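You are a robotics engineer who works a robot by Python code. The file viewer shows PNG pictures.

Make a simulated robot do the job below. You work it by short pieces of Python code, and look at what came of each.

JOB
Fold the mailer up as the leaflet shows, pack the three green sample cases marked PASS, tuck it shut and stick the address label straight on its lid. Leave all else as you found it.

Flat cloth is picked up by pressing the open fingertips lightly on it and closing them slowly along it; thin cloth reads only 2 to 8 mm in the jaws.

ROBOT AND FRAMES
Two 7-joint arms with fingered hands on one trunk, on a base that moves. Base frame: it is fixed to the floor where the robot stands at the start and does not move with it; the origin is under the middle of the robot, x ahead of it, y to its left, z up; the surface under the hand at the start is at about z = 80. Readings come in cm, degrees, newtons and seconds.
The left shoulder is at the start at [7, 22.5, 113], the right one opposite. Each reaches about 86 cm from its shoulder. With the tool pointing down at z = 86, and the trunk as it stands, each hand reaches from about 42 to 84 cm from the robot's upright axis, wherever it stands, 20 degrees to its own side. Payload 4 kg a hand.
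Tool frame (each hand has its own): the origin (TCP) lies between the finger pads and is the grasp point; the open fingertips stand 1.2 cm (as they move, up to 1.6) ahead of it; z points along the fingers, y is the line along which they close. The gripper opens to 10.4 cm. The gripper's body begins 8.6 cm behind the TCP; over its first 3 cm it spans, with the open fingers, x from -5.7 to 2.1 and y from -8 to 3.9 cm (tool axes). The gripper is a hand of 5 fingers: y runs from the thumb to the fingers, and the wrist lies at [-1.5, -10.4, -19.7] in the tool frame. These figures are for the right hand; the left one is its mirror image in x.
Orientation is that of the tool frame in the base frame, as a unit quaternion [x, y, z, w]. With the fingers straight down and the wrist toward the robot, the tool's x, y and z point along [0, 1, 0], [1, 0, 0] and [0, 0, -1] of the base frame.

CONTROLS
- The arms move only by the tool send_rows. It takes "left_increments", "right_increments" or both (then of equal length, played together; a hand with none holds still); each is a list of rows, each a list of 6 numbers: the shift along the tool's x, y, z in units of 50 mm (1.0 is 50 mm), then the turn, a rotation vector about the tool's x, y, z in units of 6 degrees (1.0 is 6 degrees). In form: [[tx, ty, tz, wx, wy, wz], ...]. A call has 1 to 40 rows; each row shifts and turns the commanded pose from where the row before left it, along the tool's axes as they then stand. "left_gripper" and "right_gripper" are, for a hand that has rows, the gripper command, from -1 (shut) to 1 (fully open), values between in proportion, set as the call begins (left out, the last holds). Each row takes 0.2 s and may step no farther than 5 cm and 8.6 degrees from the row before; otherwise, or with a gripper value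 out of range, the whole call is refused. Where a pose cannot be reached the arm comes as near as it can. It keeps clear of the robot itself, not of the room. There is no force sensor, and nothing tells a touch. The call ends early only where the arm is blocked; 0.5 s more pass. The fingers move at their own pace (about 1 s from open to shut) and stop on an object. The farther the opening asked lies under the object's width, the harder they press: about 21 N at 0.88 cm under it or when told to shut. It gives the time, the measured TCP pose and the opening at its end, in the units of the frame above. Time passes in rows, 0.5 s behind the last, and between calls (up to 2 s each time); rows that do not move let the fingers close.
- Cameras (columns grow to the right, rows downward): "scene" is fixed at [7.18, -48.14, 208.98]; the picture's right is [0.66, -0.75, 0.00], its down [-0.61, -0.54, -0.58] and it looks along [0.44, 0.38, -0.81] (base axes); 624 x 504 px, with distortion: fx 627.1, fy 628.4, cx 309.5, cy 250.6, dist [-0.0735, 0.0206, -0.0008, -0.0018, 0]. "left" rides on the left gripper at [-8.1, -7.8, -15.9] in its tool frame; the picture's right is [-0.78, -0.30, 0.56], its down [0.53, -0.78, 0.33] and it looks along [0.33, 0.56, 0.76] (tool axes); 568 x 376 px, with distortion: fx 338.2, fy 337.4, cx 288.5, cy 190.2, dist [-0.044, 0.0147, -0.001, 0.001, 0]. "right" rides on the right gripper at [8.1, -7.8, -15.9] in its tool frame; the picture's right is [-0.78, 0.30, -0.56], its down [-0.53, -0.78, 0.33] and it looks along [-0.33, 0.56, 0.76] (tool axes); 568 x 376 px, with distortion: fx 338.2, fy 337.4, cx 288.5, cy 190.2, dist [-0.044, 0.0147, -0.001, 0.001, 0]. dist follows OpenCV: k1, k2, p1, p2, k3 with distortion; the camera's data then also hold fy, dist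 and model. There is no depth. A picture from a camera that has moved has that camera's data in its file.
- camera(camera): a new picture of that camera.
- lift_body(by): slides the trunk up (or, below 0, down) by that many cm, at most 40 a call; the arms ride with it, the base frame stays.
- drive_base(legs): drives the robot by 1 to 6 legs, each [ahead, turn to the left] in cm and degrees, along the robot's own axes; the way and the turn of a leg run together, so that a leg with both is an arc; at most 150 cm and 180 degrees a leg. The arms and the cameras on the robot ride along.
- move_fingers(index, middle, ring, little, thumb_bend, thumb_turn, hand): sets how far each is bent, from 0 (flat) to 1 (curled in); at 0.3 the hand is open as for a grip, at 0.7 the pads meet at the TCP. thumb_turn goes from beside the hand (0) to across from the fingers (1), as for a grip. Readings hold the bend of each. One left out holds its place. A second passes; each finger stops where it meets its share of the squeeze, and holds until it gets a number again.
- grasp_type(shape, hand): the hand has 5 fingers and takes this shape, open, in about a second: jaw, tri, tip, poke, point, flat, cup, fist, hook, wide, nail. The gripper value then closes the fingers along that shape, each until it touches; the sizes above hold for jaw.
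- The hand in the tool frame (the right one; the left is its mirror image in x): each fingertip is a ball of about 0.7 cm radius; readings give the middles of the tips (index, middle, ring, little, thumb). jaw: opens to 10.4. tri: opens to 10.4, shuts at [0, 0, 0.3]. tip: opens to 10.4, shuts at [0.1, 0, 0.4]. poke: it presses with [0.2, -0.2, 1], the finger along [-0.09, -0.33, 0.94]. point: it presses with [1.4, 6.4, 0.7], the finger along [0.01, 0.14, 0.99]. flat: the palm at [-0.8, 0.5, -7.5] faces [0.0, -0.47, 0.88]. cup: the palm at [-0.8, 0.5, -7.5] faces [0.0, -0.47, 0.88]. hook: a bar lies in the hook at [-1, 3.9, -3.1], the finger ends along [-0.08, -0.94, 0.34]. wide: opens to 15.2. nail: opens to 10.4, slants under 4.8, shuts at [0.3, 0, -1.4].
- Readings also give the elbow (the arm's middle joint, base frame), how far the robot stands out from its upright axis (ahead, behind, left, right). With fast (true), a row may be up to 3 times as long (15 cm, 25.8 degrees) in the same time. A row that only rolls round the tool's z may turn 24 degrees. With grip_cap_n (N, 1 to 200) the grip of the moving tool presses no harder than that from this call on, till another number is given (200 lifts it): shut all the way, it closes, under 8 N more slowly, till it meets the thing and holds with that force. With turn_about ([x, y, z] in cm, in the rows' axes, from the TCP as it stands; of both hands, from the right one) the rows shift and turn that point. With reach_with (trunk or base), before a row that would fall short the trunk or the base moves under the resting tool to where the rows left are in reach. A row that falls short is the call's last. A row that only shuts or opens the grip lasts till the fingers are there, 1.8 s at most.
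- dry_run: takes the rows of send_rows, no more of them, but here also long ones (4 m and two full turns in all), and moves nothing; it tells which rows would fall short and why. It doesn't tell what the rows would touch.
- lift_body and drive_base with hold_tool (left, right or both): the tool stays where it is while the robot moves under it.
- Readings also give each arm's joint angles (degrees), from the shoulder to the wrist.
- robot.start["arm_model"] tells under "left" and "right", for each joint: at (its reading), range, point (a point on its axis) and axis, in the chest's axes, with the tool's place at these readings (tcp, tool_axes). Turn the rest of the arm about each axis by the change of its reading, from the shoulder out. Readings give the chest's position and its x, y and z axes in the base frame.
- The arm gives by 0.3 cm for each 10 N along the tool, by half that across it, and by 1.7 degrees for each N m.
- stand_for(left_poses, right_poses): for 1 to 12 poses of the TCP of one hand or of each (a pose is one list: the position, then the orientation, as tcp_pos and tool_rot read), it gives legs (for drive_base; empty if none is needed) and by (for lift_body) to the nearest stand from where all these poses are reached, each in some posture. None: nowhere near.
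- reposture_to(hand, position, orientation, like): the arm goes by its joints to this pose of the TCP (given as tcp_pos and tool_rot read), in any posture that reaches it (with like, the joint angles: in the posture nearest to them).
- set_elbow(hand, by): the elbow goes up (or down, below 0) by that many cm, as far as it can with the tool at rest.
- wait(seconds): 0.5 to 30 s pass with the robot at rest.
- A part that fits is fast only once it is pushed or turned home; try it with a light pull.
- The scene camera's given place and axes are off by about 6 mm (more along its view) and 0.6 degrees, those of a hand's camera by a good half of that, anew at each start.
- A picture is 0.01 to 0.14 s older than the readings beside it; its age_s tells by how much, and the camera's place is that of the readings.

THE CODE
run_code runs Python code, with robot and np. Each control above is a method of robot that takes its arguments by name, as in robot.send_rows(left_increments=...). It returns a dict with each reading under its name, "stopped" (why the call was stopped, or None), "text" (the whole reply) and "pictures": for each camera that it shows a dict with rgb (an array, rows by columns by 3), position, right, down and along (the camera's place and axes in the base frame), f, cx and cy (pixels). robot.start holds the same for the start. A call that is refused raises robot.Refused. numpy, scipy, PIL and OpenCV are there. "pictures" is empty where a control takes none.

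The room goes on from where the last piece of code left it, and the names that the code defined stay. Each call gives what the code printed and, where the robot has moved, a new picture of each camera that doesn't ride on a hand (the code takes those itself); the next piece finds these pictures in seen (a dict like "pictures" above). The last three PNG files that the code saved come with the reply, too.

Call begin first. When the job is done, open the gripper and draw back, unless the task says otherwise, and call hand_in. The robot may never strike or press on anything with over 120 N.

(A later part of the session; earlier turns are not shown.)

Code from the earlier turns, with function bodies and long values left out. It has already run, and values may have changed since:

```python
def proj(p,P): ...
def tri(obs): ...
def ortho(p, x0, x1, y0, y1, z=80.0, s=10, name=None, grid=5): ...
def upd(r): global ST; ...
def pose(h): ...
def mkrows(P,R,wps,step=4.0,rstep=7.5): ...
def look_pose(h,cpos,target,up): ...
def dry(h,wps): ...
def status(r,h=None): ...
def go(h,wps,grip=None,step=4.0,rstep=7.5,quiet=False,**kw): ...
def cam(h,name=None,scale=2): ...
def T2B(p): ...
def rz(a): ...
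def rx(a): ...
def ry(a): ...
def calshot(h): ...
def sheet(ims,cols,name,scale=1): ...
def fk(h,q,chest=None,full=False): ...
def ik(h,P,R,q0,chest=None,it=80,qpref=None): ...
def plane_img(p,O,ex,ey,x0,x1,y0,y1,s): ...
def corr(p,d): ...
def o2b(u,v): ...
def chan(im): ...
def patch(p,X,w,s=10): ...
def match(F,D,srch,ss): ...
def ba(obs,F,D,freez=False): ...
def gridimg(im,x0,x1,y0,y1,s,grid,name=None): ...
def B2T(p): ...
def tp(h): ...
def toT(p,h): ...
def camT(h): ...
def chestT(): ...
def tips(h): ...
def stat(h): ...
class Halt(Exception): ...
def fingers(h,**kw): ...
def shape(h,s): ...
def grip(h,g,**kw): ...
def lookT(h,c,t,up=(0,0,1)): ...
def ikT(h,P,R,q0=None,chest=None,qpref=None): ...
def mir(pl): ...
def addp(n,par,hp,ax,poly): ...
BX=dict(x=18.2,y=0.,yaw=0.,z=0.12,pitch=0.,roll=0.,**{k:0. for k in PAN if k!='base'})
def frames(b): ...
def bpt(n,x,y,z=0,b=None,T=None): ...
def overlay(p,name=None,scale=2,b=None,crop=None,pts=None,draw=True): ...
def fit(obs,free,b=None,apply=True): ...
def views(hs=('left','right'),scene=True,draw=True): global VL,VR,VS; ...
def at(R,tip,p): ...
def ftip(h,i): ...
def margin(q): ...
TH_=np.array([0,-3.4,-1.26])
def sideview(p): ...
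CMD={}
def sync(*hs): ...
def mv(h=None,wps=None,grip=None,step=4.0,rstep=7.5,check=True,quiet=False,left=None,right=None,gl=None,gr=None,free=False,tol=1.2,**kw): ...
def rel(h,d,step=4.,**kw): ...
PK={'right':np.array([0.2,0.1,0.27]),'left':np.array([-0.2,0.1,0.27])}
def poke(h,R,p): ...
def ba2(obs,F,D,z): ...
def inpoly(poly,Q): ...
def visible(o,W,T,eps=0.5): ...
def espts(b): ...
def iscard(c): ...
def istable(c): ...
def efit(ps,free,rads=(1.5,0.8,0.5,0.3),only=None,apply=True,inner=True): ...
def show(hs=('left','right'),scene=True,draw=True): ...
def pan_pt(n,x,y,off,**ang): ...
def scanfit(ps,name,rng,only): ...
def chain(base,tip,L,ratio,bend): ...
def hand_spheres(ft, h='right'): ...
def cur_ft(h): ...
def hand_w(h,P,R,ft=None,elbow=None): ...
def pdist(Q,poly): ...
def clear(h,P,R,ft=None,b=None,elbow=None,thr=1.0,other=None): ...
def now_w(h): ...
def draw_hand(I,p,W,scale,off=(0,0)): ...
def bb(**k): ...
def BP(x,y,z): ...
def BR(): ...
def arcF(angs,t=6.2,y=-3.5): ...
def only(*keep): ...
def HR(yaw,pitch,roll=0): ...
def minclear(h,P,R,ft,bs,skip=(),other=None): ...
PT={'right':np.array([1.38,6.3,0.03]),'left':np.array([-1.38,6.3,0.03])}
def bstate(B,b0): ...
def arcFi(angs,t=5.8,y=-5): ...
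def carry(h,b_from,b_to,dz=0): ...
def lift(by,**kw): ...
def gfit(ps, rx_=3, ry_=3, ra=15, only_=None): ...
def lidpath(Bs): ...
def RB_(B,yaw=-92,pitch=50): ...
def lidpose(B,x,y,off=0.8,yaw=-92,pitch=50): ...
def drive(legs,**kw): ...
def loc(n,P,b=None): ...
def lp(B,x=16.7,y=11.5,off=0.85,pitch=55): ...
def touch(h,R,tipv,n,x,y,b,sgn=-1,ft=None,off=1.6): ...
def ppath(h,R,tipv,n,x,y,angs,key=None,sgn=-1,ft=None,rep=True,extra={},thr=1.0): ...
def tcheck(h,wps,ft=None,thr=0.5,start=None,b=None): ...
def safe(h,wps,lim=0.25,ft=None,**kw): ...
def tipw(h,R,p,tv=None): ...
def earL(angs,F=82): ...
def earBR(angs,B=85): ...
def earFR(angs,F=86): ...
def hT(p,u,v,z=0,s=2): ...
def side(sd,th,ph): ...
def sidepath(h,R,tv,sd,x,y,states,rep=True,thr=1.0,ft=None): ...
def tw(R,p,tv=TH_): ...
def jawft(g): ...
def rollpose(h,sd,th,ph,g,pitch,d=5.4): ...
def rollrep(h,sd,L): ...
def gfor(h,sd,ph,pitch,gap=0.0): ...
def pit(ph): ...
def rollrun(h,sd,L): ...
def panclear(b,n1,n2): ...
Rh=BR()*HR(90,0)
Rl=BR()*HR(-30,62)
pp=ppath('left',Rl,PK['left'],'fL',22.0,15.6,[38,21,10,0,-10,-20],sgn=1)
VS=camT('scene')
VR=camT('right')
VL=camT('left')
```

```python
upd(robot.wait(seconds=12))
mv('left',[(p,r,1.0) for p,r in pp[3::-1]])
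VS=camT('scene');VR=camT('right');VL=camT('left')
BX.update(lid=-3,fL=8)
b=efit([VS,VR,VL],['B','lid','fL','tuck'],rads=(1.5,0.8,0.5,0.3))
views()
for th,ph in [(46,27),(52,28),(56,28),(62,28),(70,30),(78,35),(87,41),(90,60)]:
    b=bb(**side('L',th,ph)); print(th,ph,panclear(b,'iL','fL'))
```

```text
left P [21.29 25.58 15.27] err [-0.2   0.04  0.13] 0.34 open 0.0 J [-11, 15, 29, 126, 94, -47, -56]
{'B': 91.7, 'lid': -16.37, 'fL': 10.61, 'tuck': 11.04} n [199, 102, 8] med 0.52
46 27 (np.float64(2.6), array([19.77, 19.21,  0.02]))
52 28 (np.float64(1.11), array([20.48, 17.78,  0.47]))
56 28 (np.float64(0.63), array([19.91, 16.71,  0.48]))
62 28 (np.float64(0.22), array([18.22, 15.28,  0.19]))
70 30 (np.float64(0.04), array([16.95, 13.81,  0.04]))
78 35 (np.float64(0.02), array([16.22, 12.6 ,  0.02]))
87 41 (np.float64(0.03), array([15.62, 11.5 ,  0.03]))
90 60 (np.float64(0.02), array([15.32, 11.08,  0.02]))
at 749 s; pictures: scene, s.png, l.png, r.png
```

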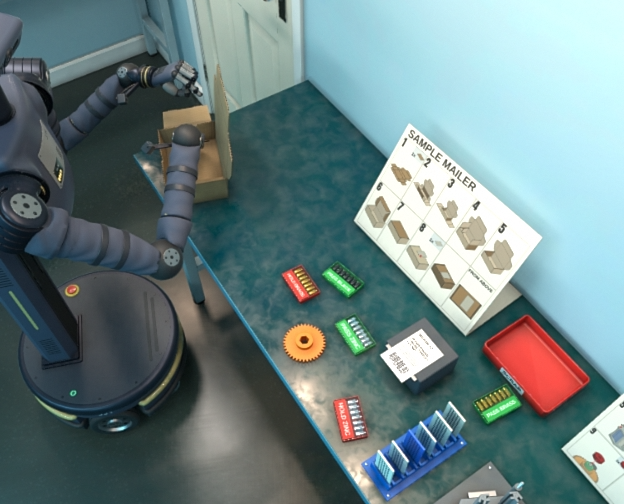

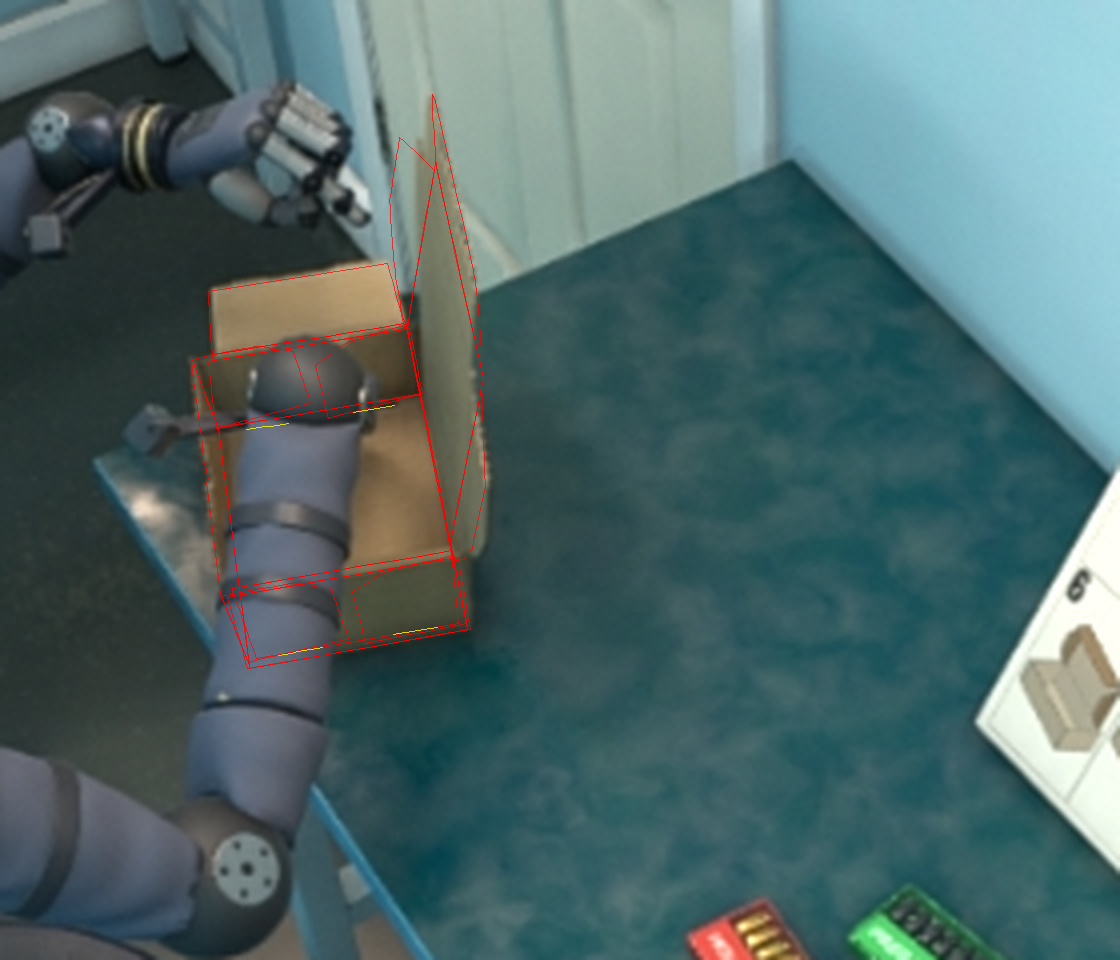

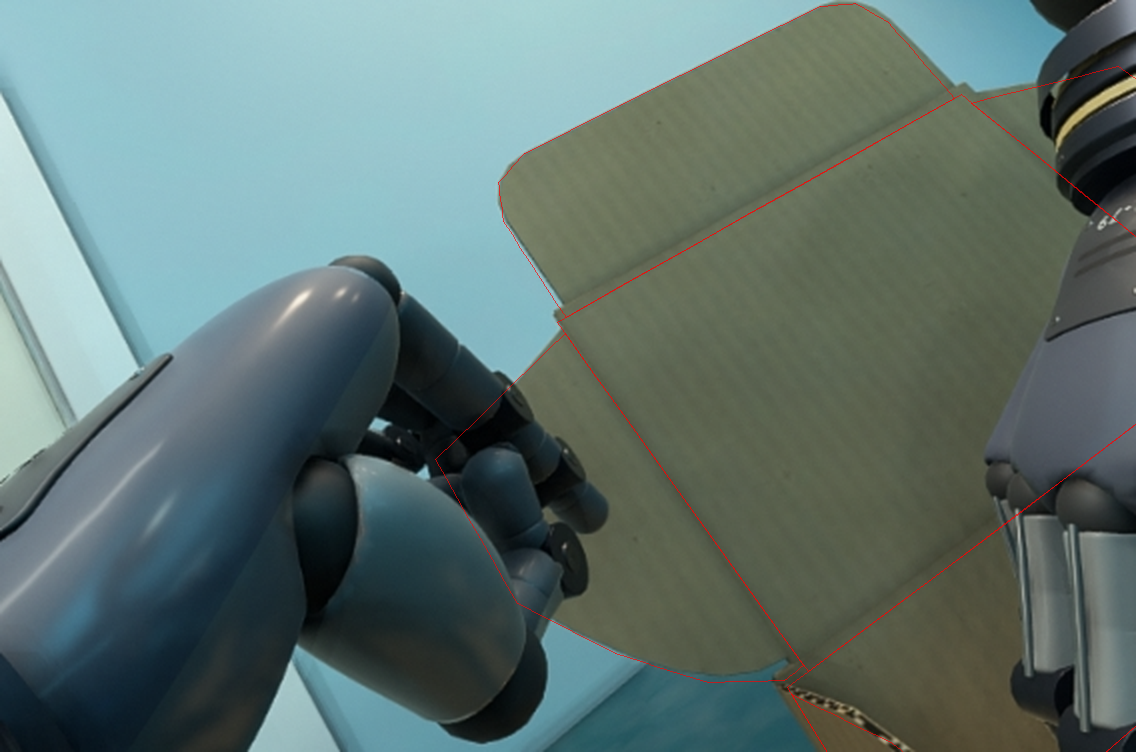

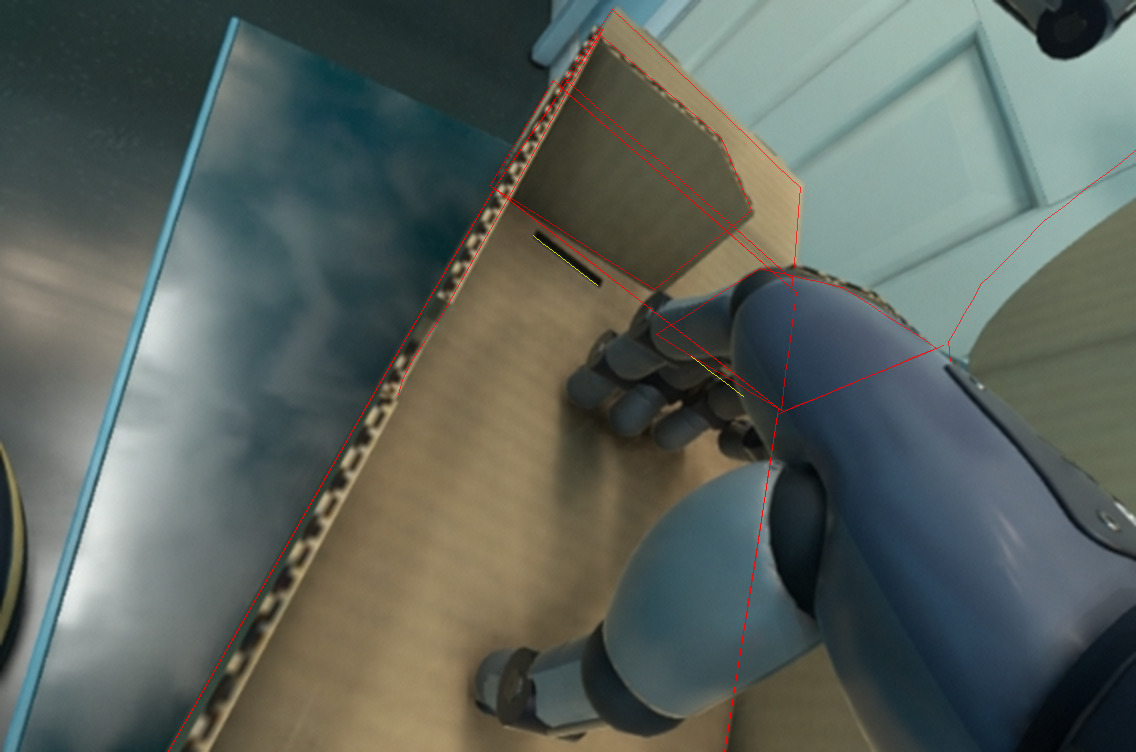

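```python
BX.update(B=85.5,lid=-5,fL=-2,tuck=0,fR=0)
b=efit([VS,VR,VL],['B','lid','fL'],rads=(0.6,0.4,0.3))
views()
for th,ph in [(46,27),(52,28),(56,28),(62,28),(70,30),(78,35),(87,41),(90,60)]:
    b=bb(**side('L',th,ph)); print(th,ph,panclear(b,'iL','fL'))
```

```text
{'B': 86.02, 'lid': -5.99, 'fL': -3.27} n [238, 103, 17] med 0.56
46 27 (np.float64(3.38), array([19.77, 18.93,  2.42]))
52 28 (np.float64(2.48), array([19.07, 17.2 ,  2.13]))
56 28 (np.float64(2.08), array([18.24, 16.24,  1.87]))
62 28 (np.float64(1.67), array([17.46, 15.08,  1.61]))
70 30 (np.float64(1.29), array([16.18, 13.81,  1.23]))
78 35 (np.float64(1.05), array([15.69, 12.7 ,  1.04]))
87 41 (np.float64(0.86), array([15.15, 11.74,  0.86]))
90 60 (np.float64(0.82), array([15.1 , 11.23,  0.82]))
at 749 s; pictures: s.png, l.png, r.png
```

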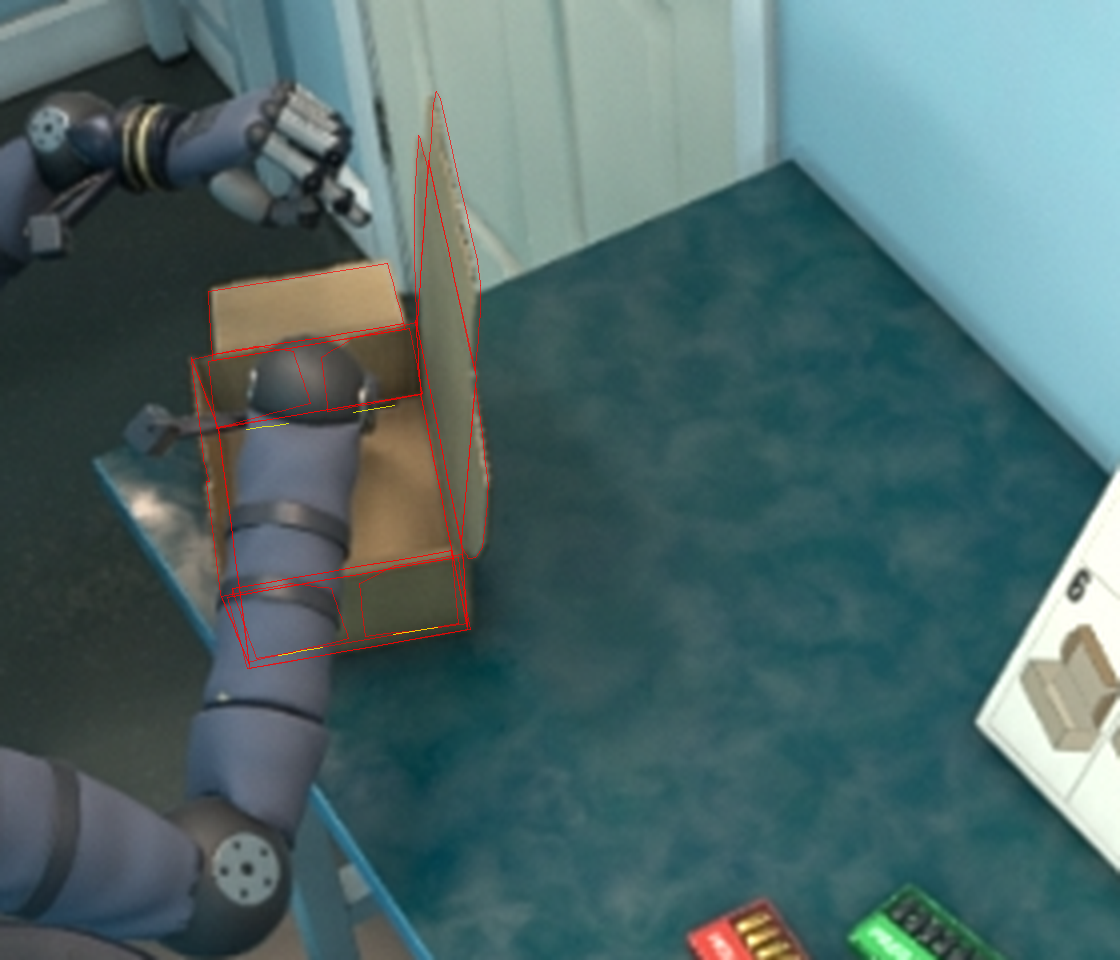

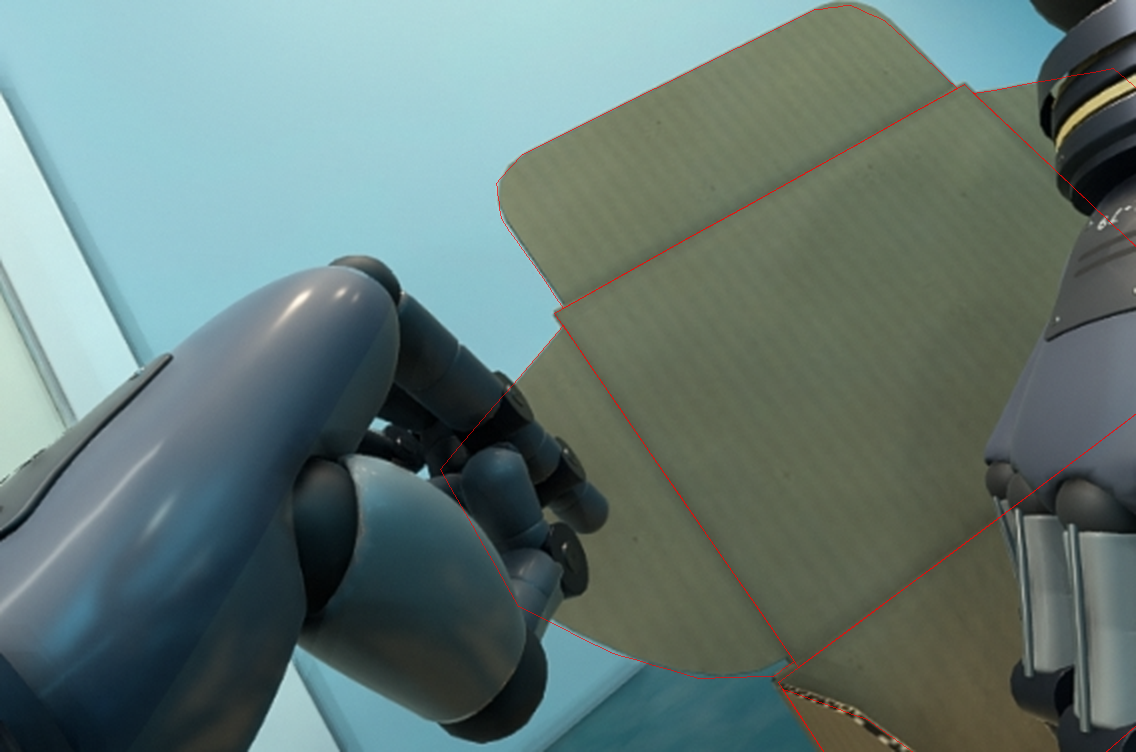

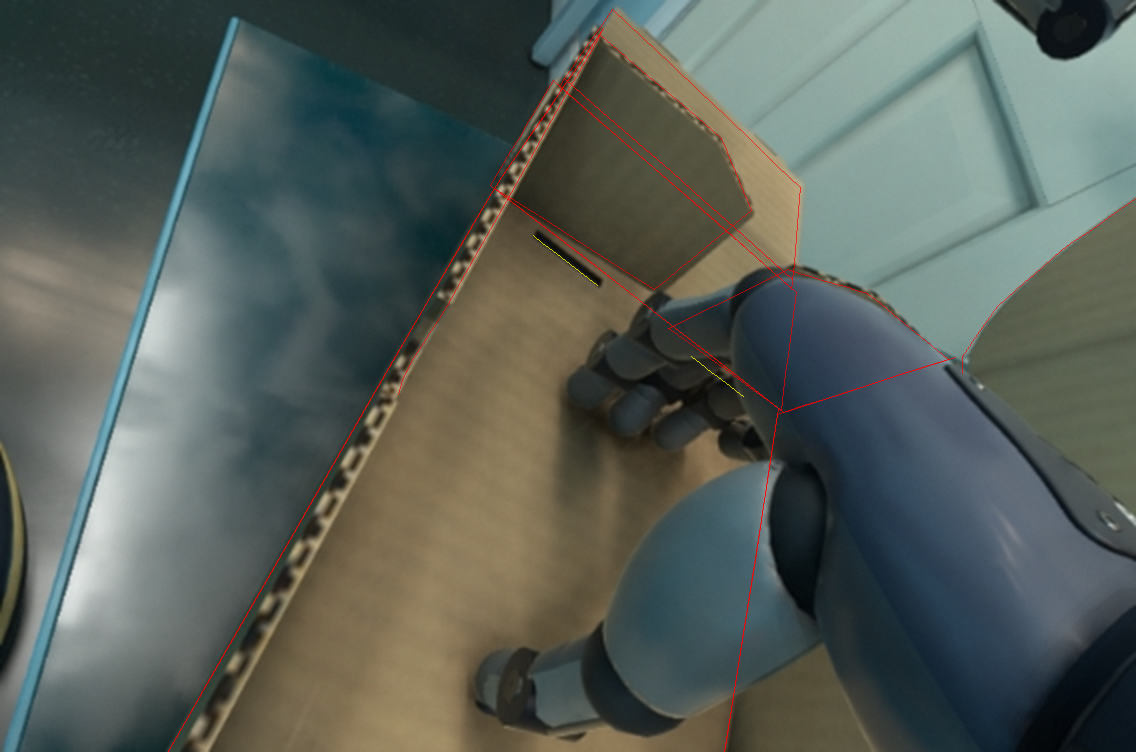

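```python
mv('right',[(BP(-1,1.5,3),Rh,0.8)],free=True)
mv('right',[(BP(-1,-3.5,3),Rh)],free=True,grip=0)
upd(robot.wait(seconds=1))
mv('right',[(BP(-1,-3.5,2),Rh,1.0),(BP(-1,-3.5,0.75),Rh,0.5)])
safe('left',[(BP(-3,22,15),BR()*HR(-70,45))])
shape('left','nail'); grip('left',0); upd(robot.wait(seconds=1.5))
print(cur_ft('left'))
STS=[(0,0),(3,3),(6,6),(10,10),(14,14),(18,17),(23,20),(28,23),(34,25),(40,26),(46,27),(52,28),(58,29),(64,30),(70,32),(76,34),(82,37),(87,41),(90,46),(90,53),(90,60)]
for x in (-1,-2):
  for yaw,pt in [(-85,28),(-80,28),(-90,28)]:
    print(x,yaw,pt,end=' '); sp=sidepath('left',BR()*HR(yaw,pt),TH_,'L',x,25.5,STS)
```

```text
right P [11.02 15.69  3.12] err [-0.07  0.01  0.12] 0.31 open 7.9 J [50, 4, -62, 96, 60, -78, -16]
right P [ 9.34 10.95  3.17] err [-0.04 -0.03  0.17] 0.26 open 5.57 J [49, 11, -59, 103, 62, -79, -17]
right P [ 9.24 11.02  1.51] err [-0.14  0.03  0.76] 0.58 open 5.2 J [47, 11, -60, 102, 61, -77, -19]
left P [16.16 35.65 15.11] err [-0.07  0.02  0.11] 0.32 open 0.0 J [-5, 44, 34, 101, 125, -91, -63]
[[ 0.02  3.3  -1.12]
 [-0.89 -0.4  -4.7 ]
 [-2.43 -0.73 -5.5 ]
 [-3.55 -0.77 -6.09]
 [-0.02 -3.34 -1.19]]
-1 -85 28 margin 25.1 {'thbT/iL': (0.0, 3, 3), 'thb/iL': (0.42, 0, 0)}
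-1 -80 28 margin 26.0 {'thbT/iL': (0.0, 3, 3), 'thb/iL': (0.37, 0, 0)}
-1 -90 28 margin 22.3 {'thbT/iL': (0.0, 3, 3), 'thb/iL': (0.45, 0, 0)}
-2 -85 28 margin 25.3 {'thbT/iL': (0.0, 3, 3), 'thb/iL': (0.42, 0, 0)}
-2 -80 28 margin 24.0 {'thbT/iL': (0.0, 3, 3), 'thb/iL': (0.37, 0, 0)}
-2 -90 28 margin 22.7 {'thbT/iL': (0.0, 3, 3), 'thb/iL': (0.45, 0, 0)}
at 759 s; pictures: scene
```

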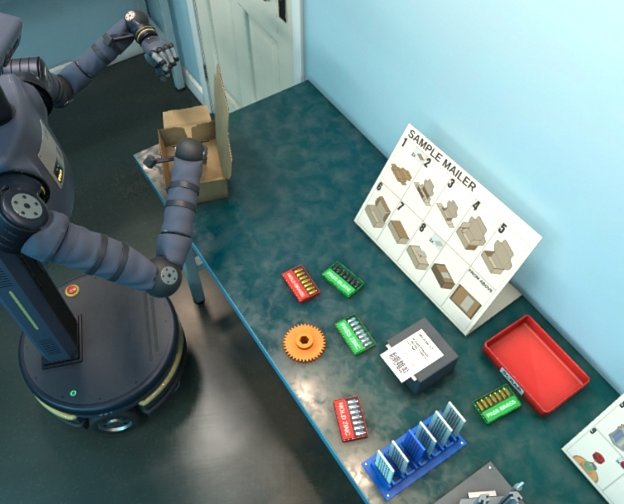

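```python
Rl=BR()*HR(-85,28)
sp=sidepath('left',Rl,TH_,'L',-1.5,25.5,STS)
P0=sp[0][0]; ey=BR().apply([0,1,0])
safe('left',[(P0+4*ey+[0,0,6],Rl),(P0+4*ey+[0,0,-0.7],Rl)])
VS=camT('scene');VR=camT('right');VL=camT('left')
efit([VS,VR,VL],['x','y','yaw','oL'],rads=(0.6,0.4,0.3))
views()
```

```text
margin 25.2 {'thbT/iL': (0.0, 3, 3), 'thb/iL': (0.42, 0, 0)}
left P [18.96 38.42 -0.89] err [-0.32 -0.28  0.03] 0.57 open 5.25 J [6, 50, 8, 76, 113, -101, -92]
{'x': 11.72, 'y': 13.64, 'yaw': -20.0, 'oL': -0.97} n [257, 149, 144] med 0.83
at 761 s; pictures: scene, s.png, l.png, r.png
```

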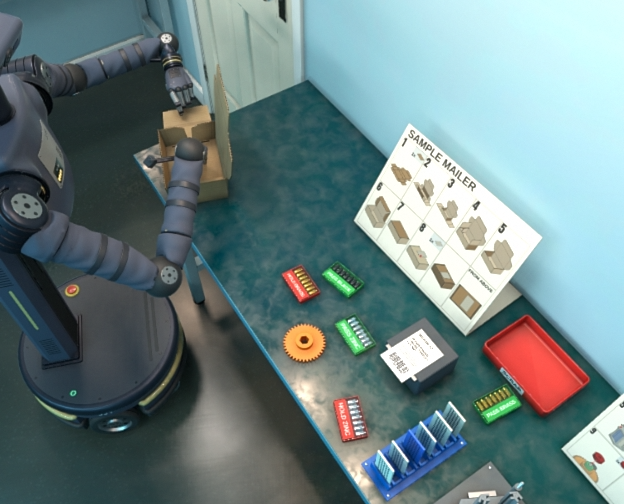

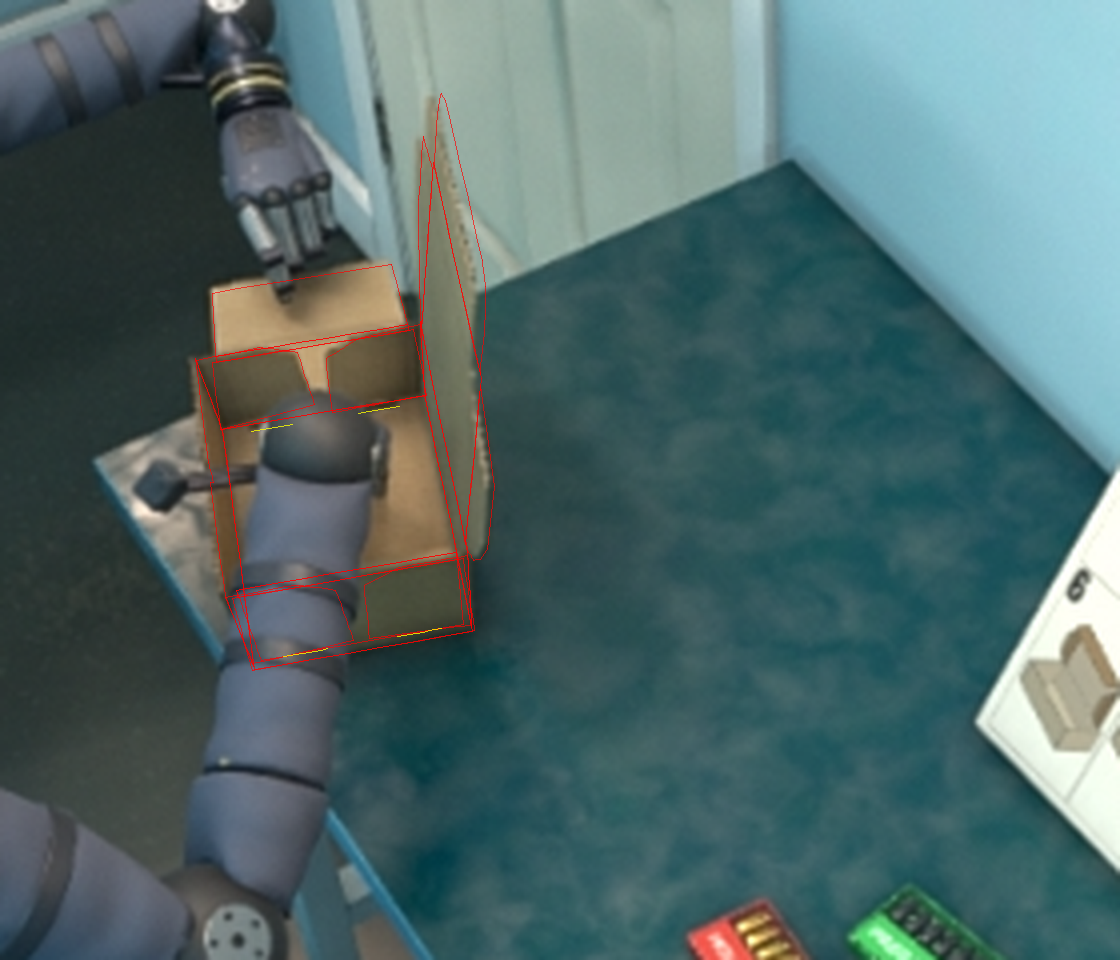

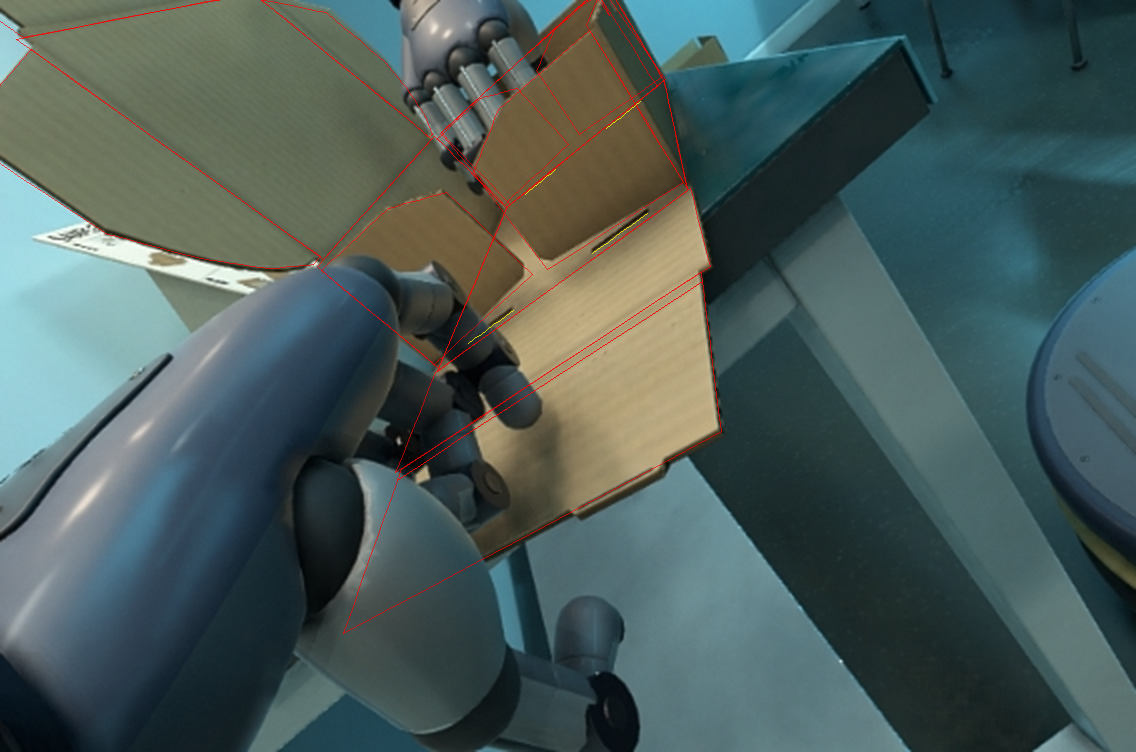

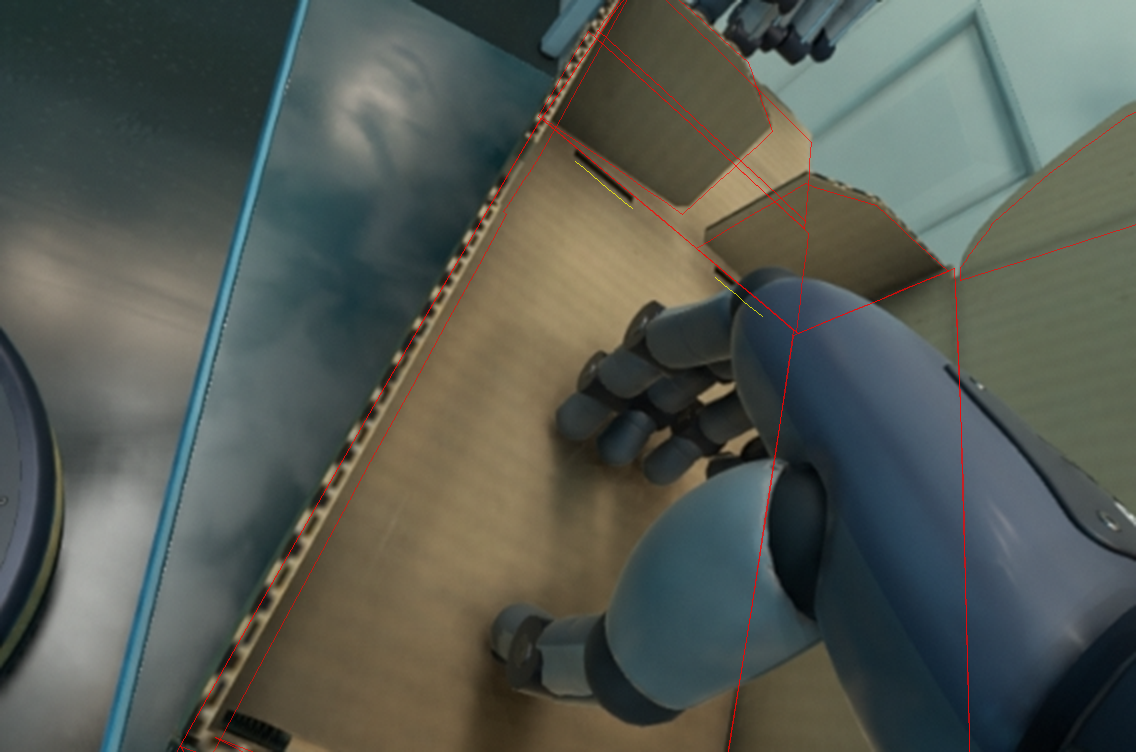

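```python
BX.update(x=11.55,y=13.82,yaw=-19.9)
sp=sidepath('left',Rl,TH_,'L',-1.5,25.5,STS); P0=sp[0][0]
mv('left',[(P0+[0,0,-0.7],Rl,1.5)],free=True)
mv('left',[(p,r,1.0) for p,r in sp[:11]])
print('hold',(tp('right')[0]-CMD['right'][0]).round(2), cur_ft('left')[4])
BX.update(side('L',*STS[10]))
views()
```

```text
margin 25.3 {'thbT/iL': (0.0, 3, 3), 'thb/iL': (0.42, 0, 0)}
left P [17.88 34.79 -0.9 ] err [-0.01 -0.05  0.02] 0.22 open 5.25 J [4, 48, 6, 83, 112, -96, -87]
left P [16.04 29.27 11.84] err [0.17 0.   0.  ] 0.22 open 5.16 J [10, 53, 8, 102, 118, -91, -64]
hold [0.03 0.23 0.74] [ 0.15 -3.35 -1.23]
at 767 s; pictures: scene, s.png, l.png, r.png
```

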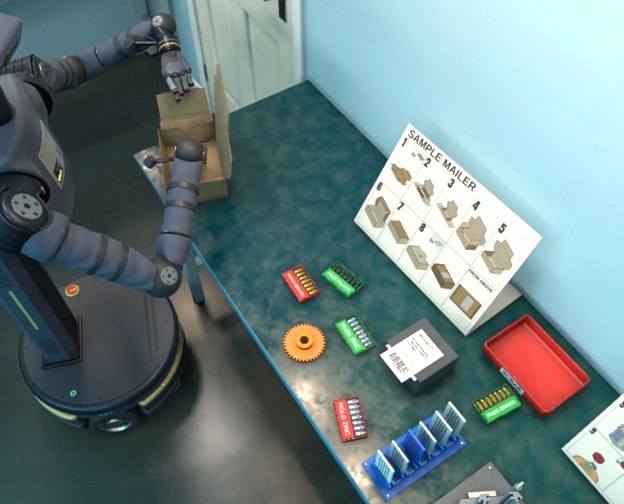

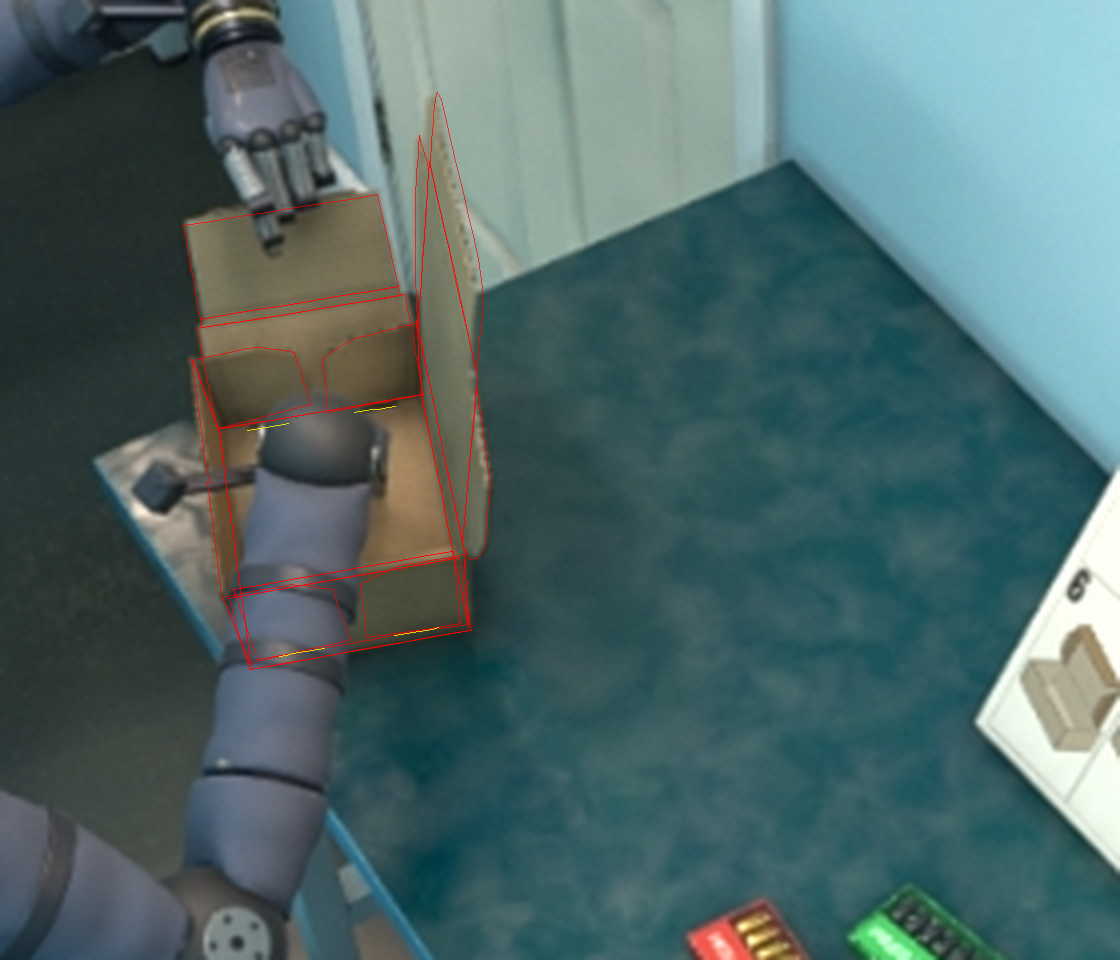

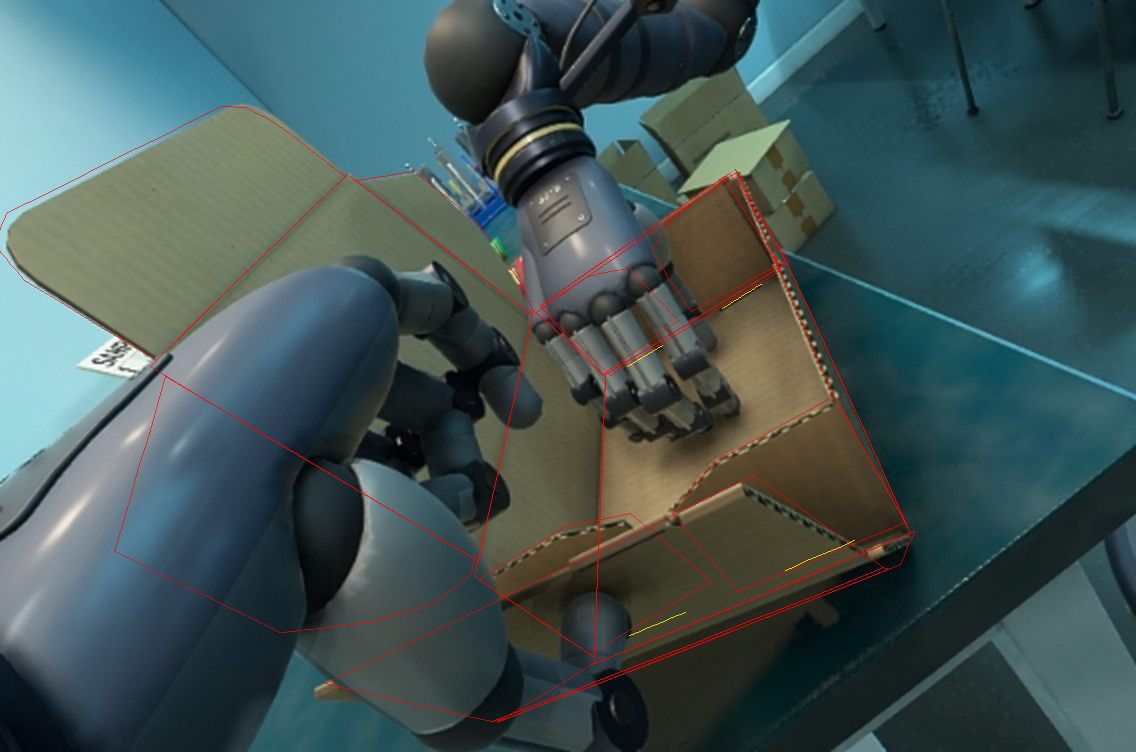

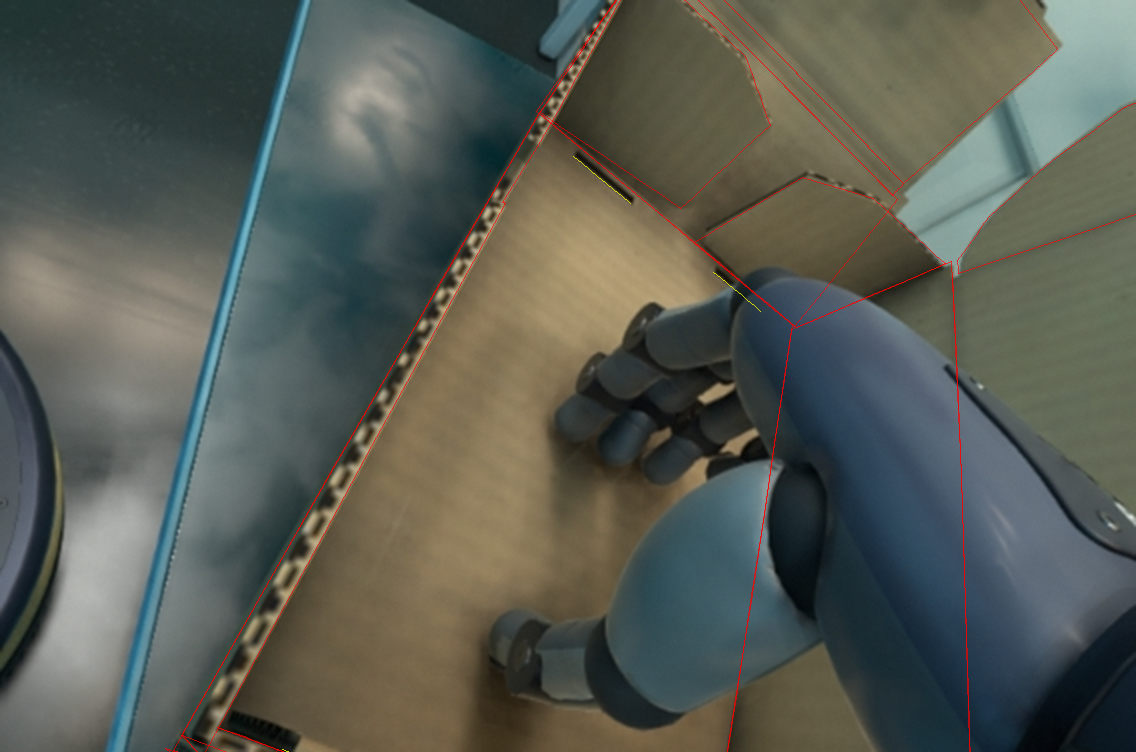

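```python
mv('left',[(p,r,1.0) for p,r in sp[11:]])
print('hold',(tp('right')[0]-CMD['right'][0]).round(2), cur_ft('left')[4])
BX.update(side('L',*STS[-1]))
upd(robot.wait(seconds=15))
views()
```

```text
left P [11.5  17.02 12.15] err [ 0.07  0.02 -0.02] 0.3 open 5.13 J [18, 45, -7, 116, 106, -78, -49]
hold [0.04 0.18 0.74] [ 0.15 -3.28 -1.22]
at 786 s; pictures: scene, s.png, l.png, r.png
```

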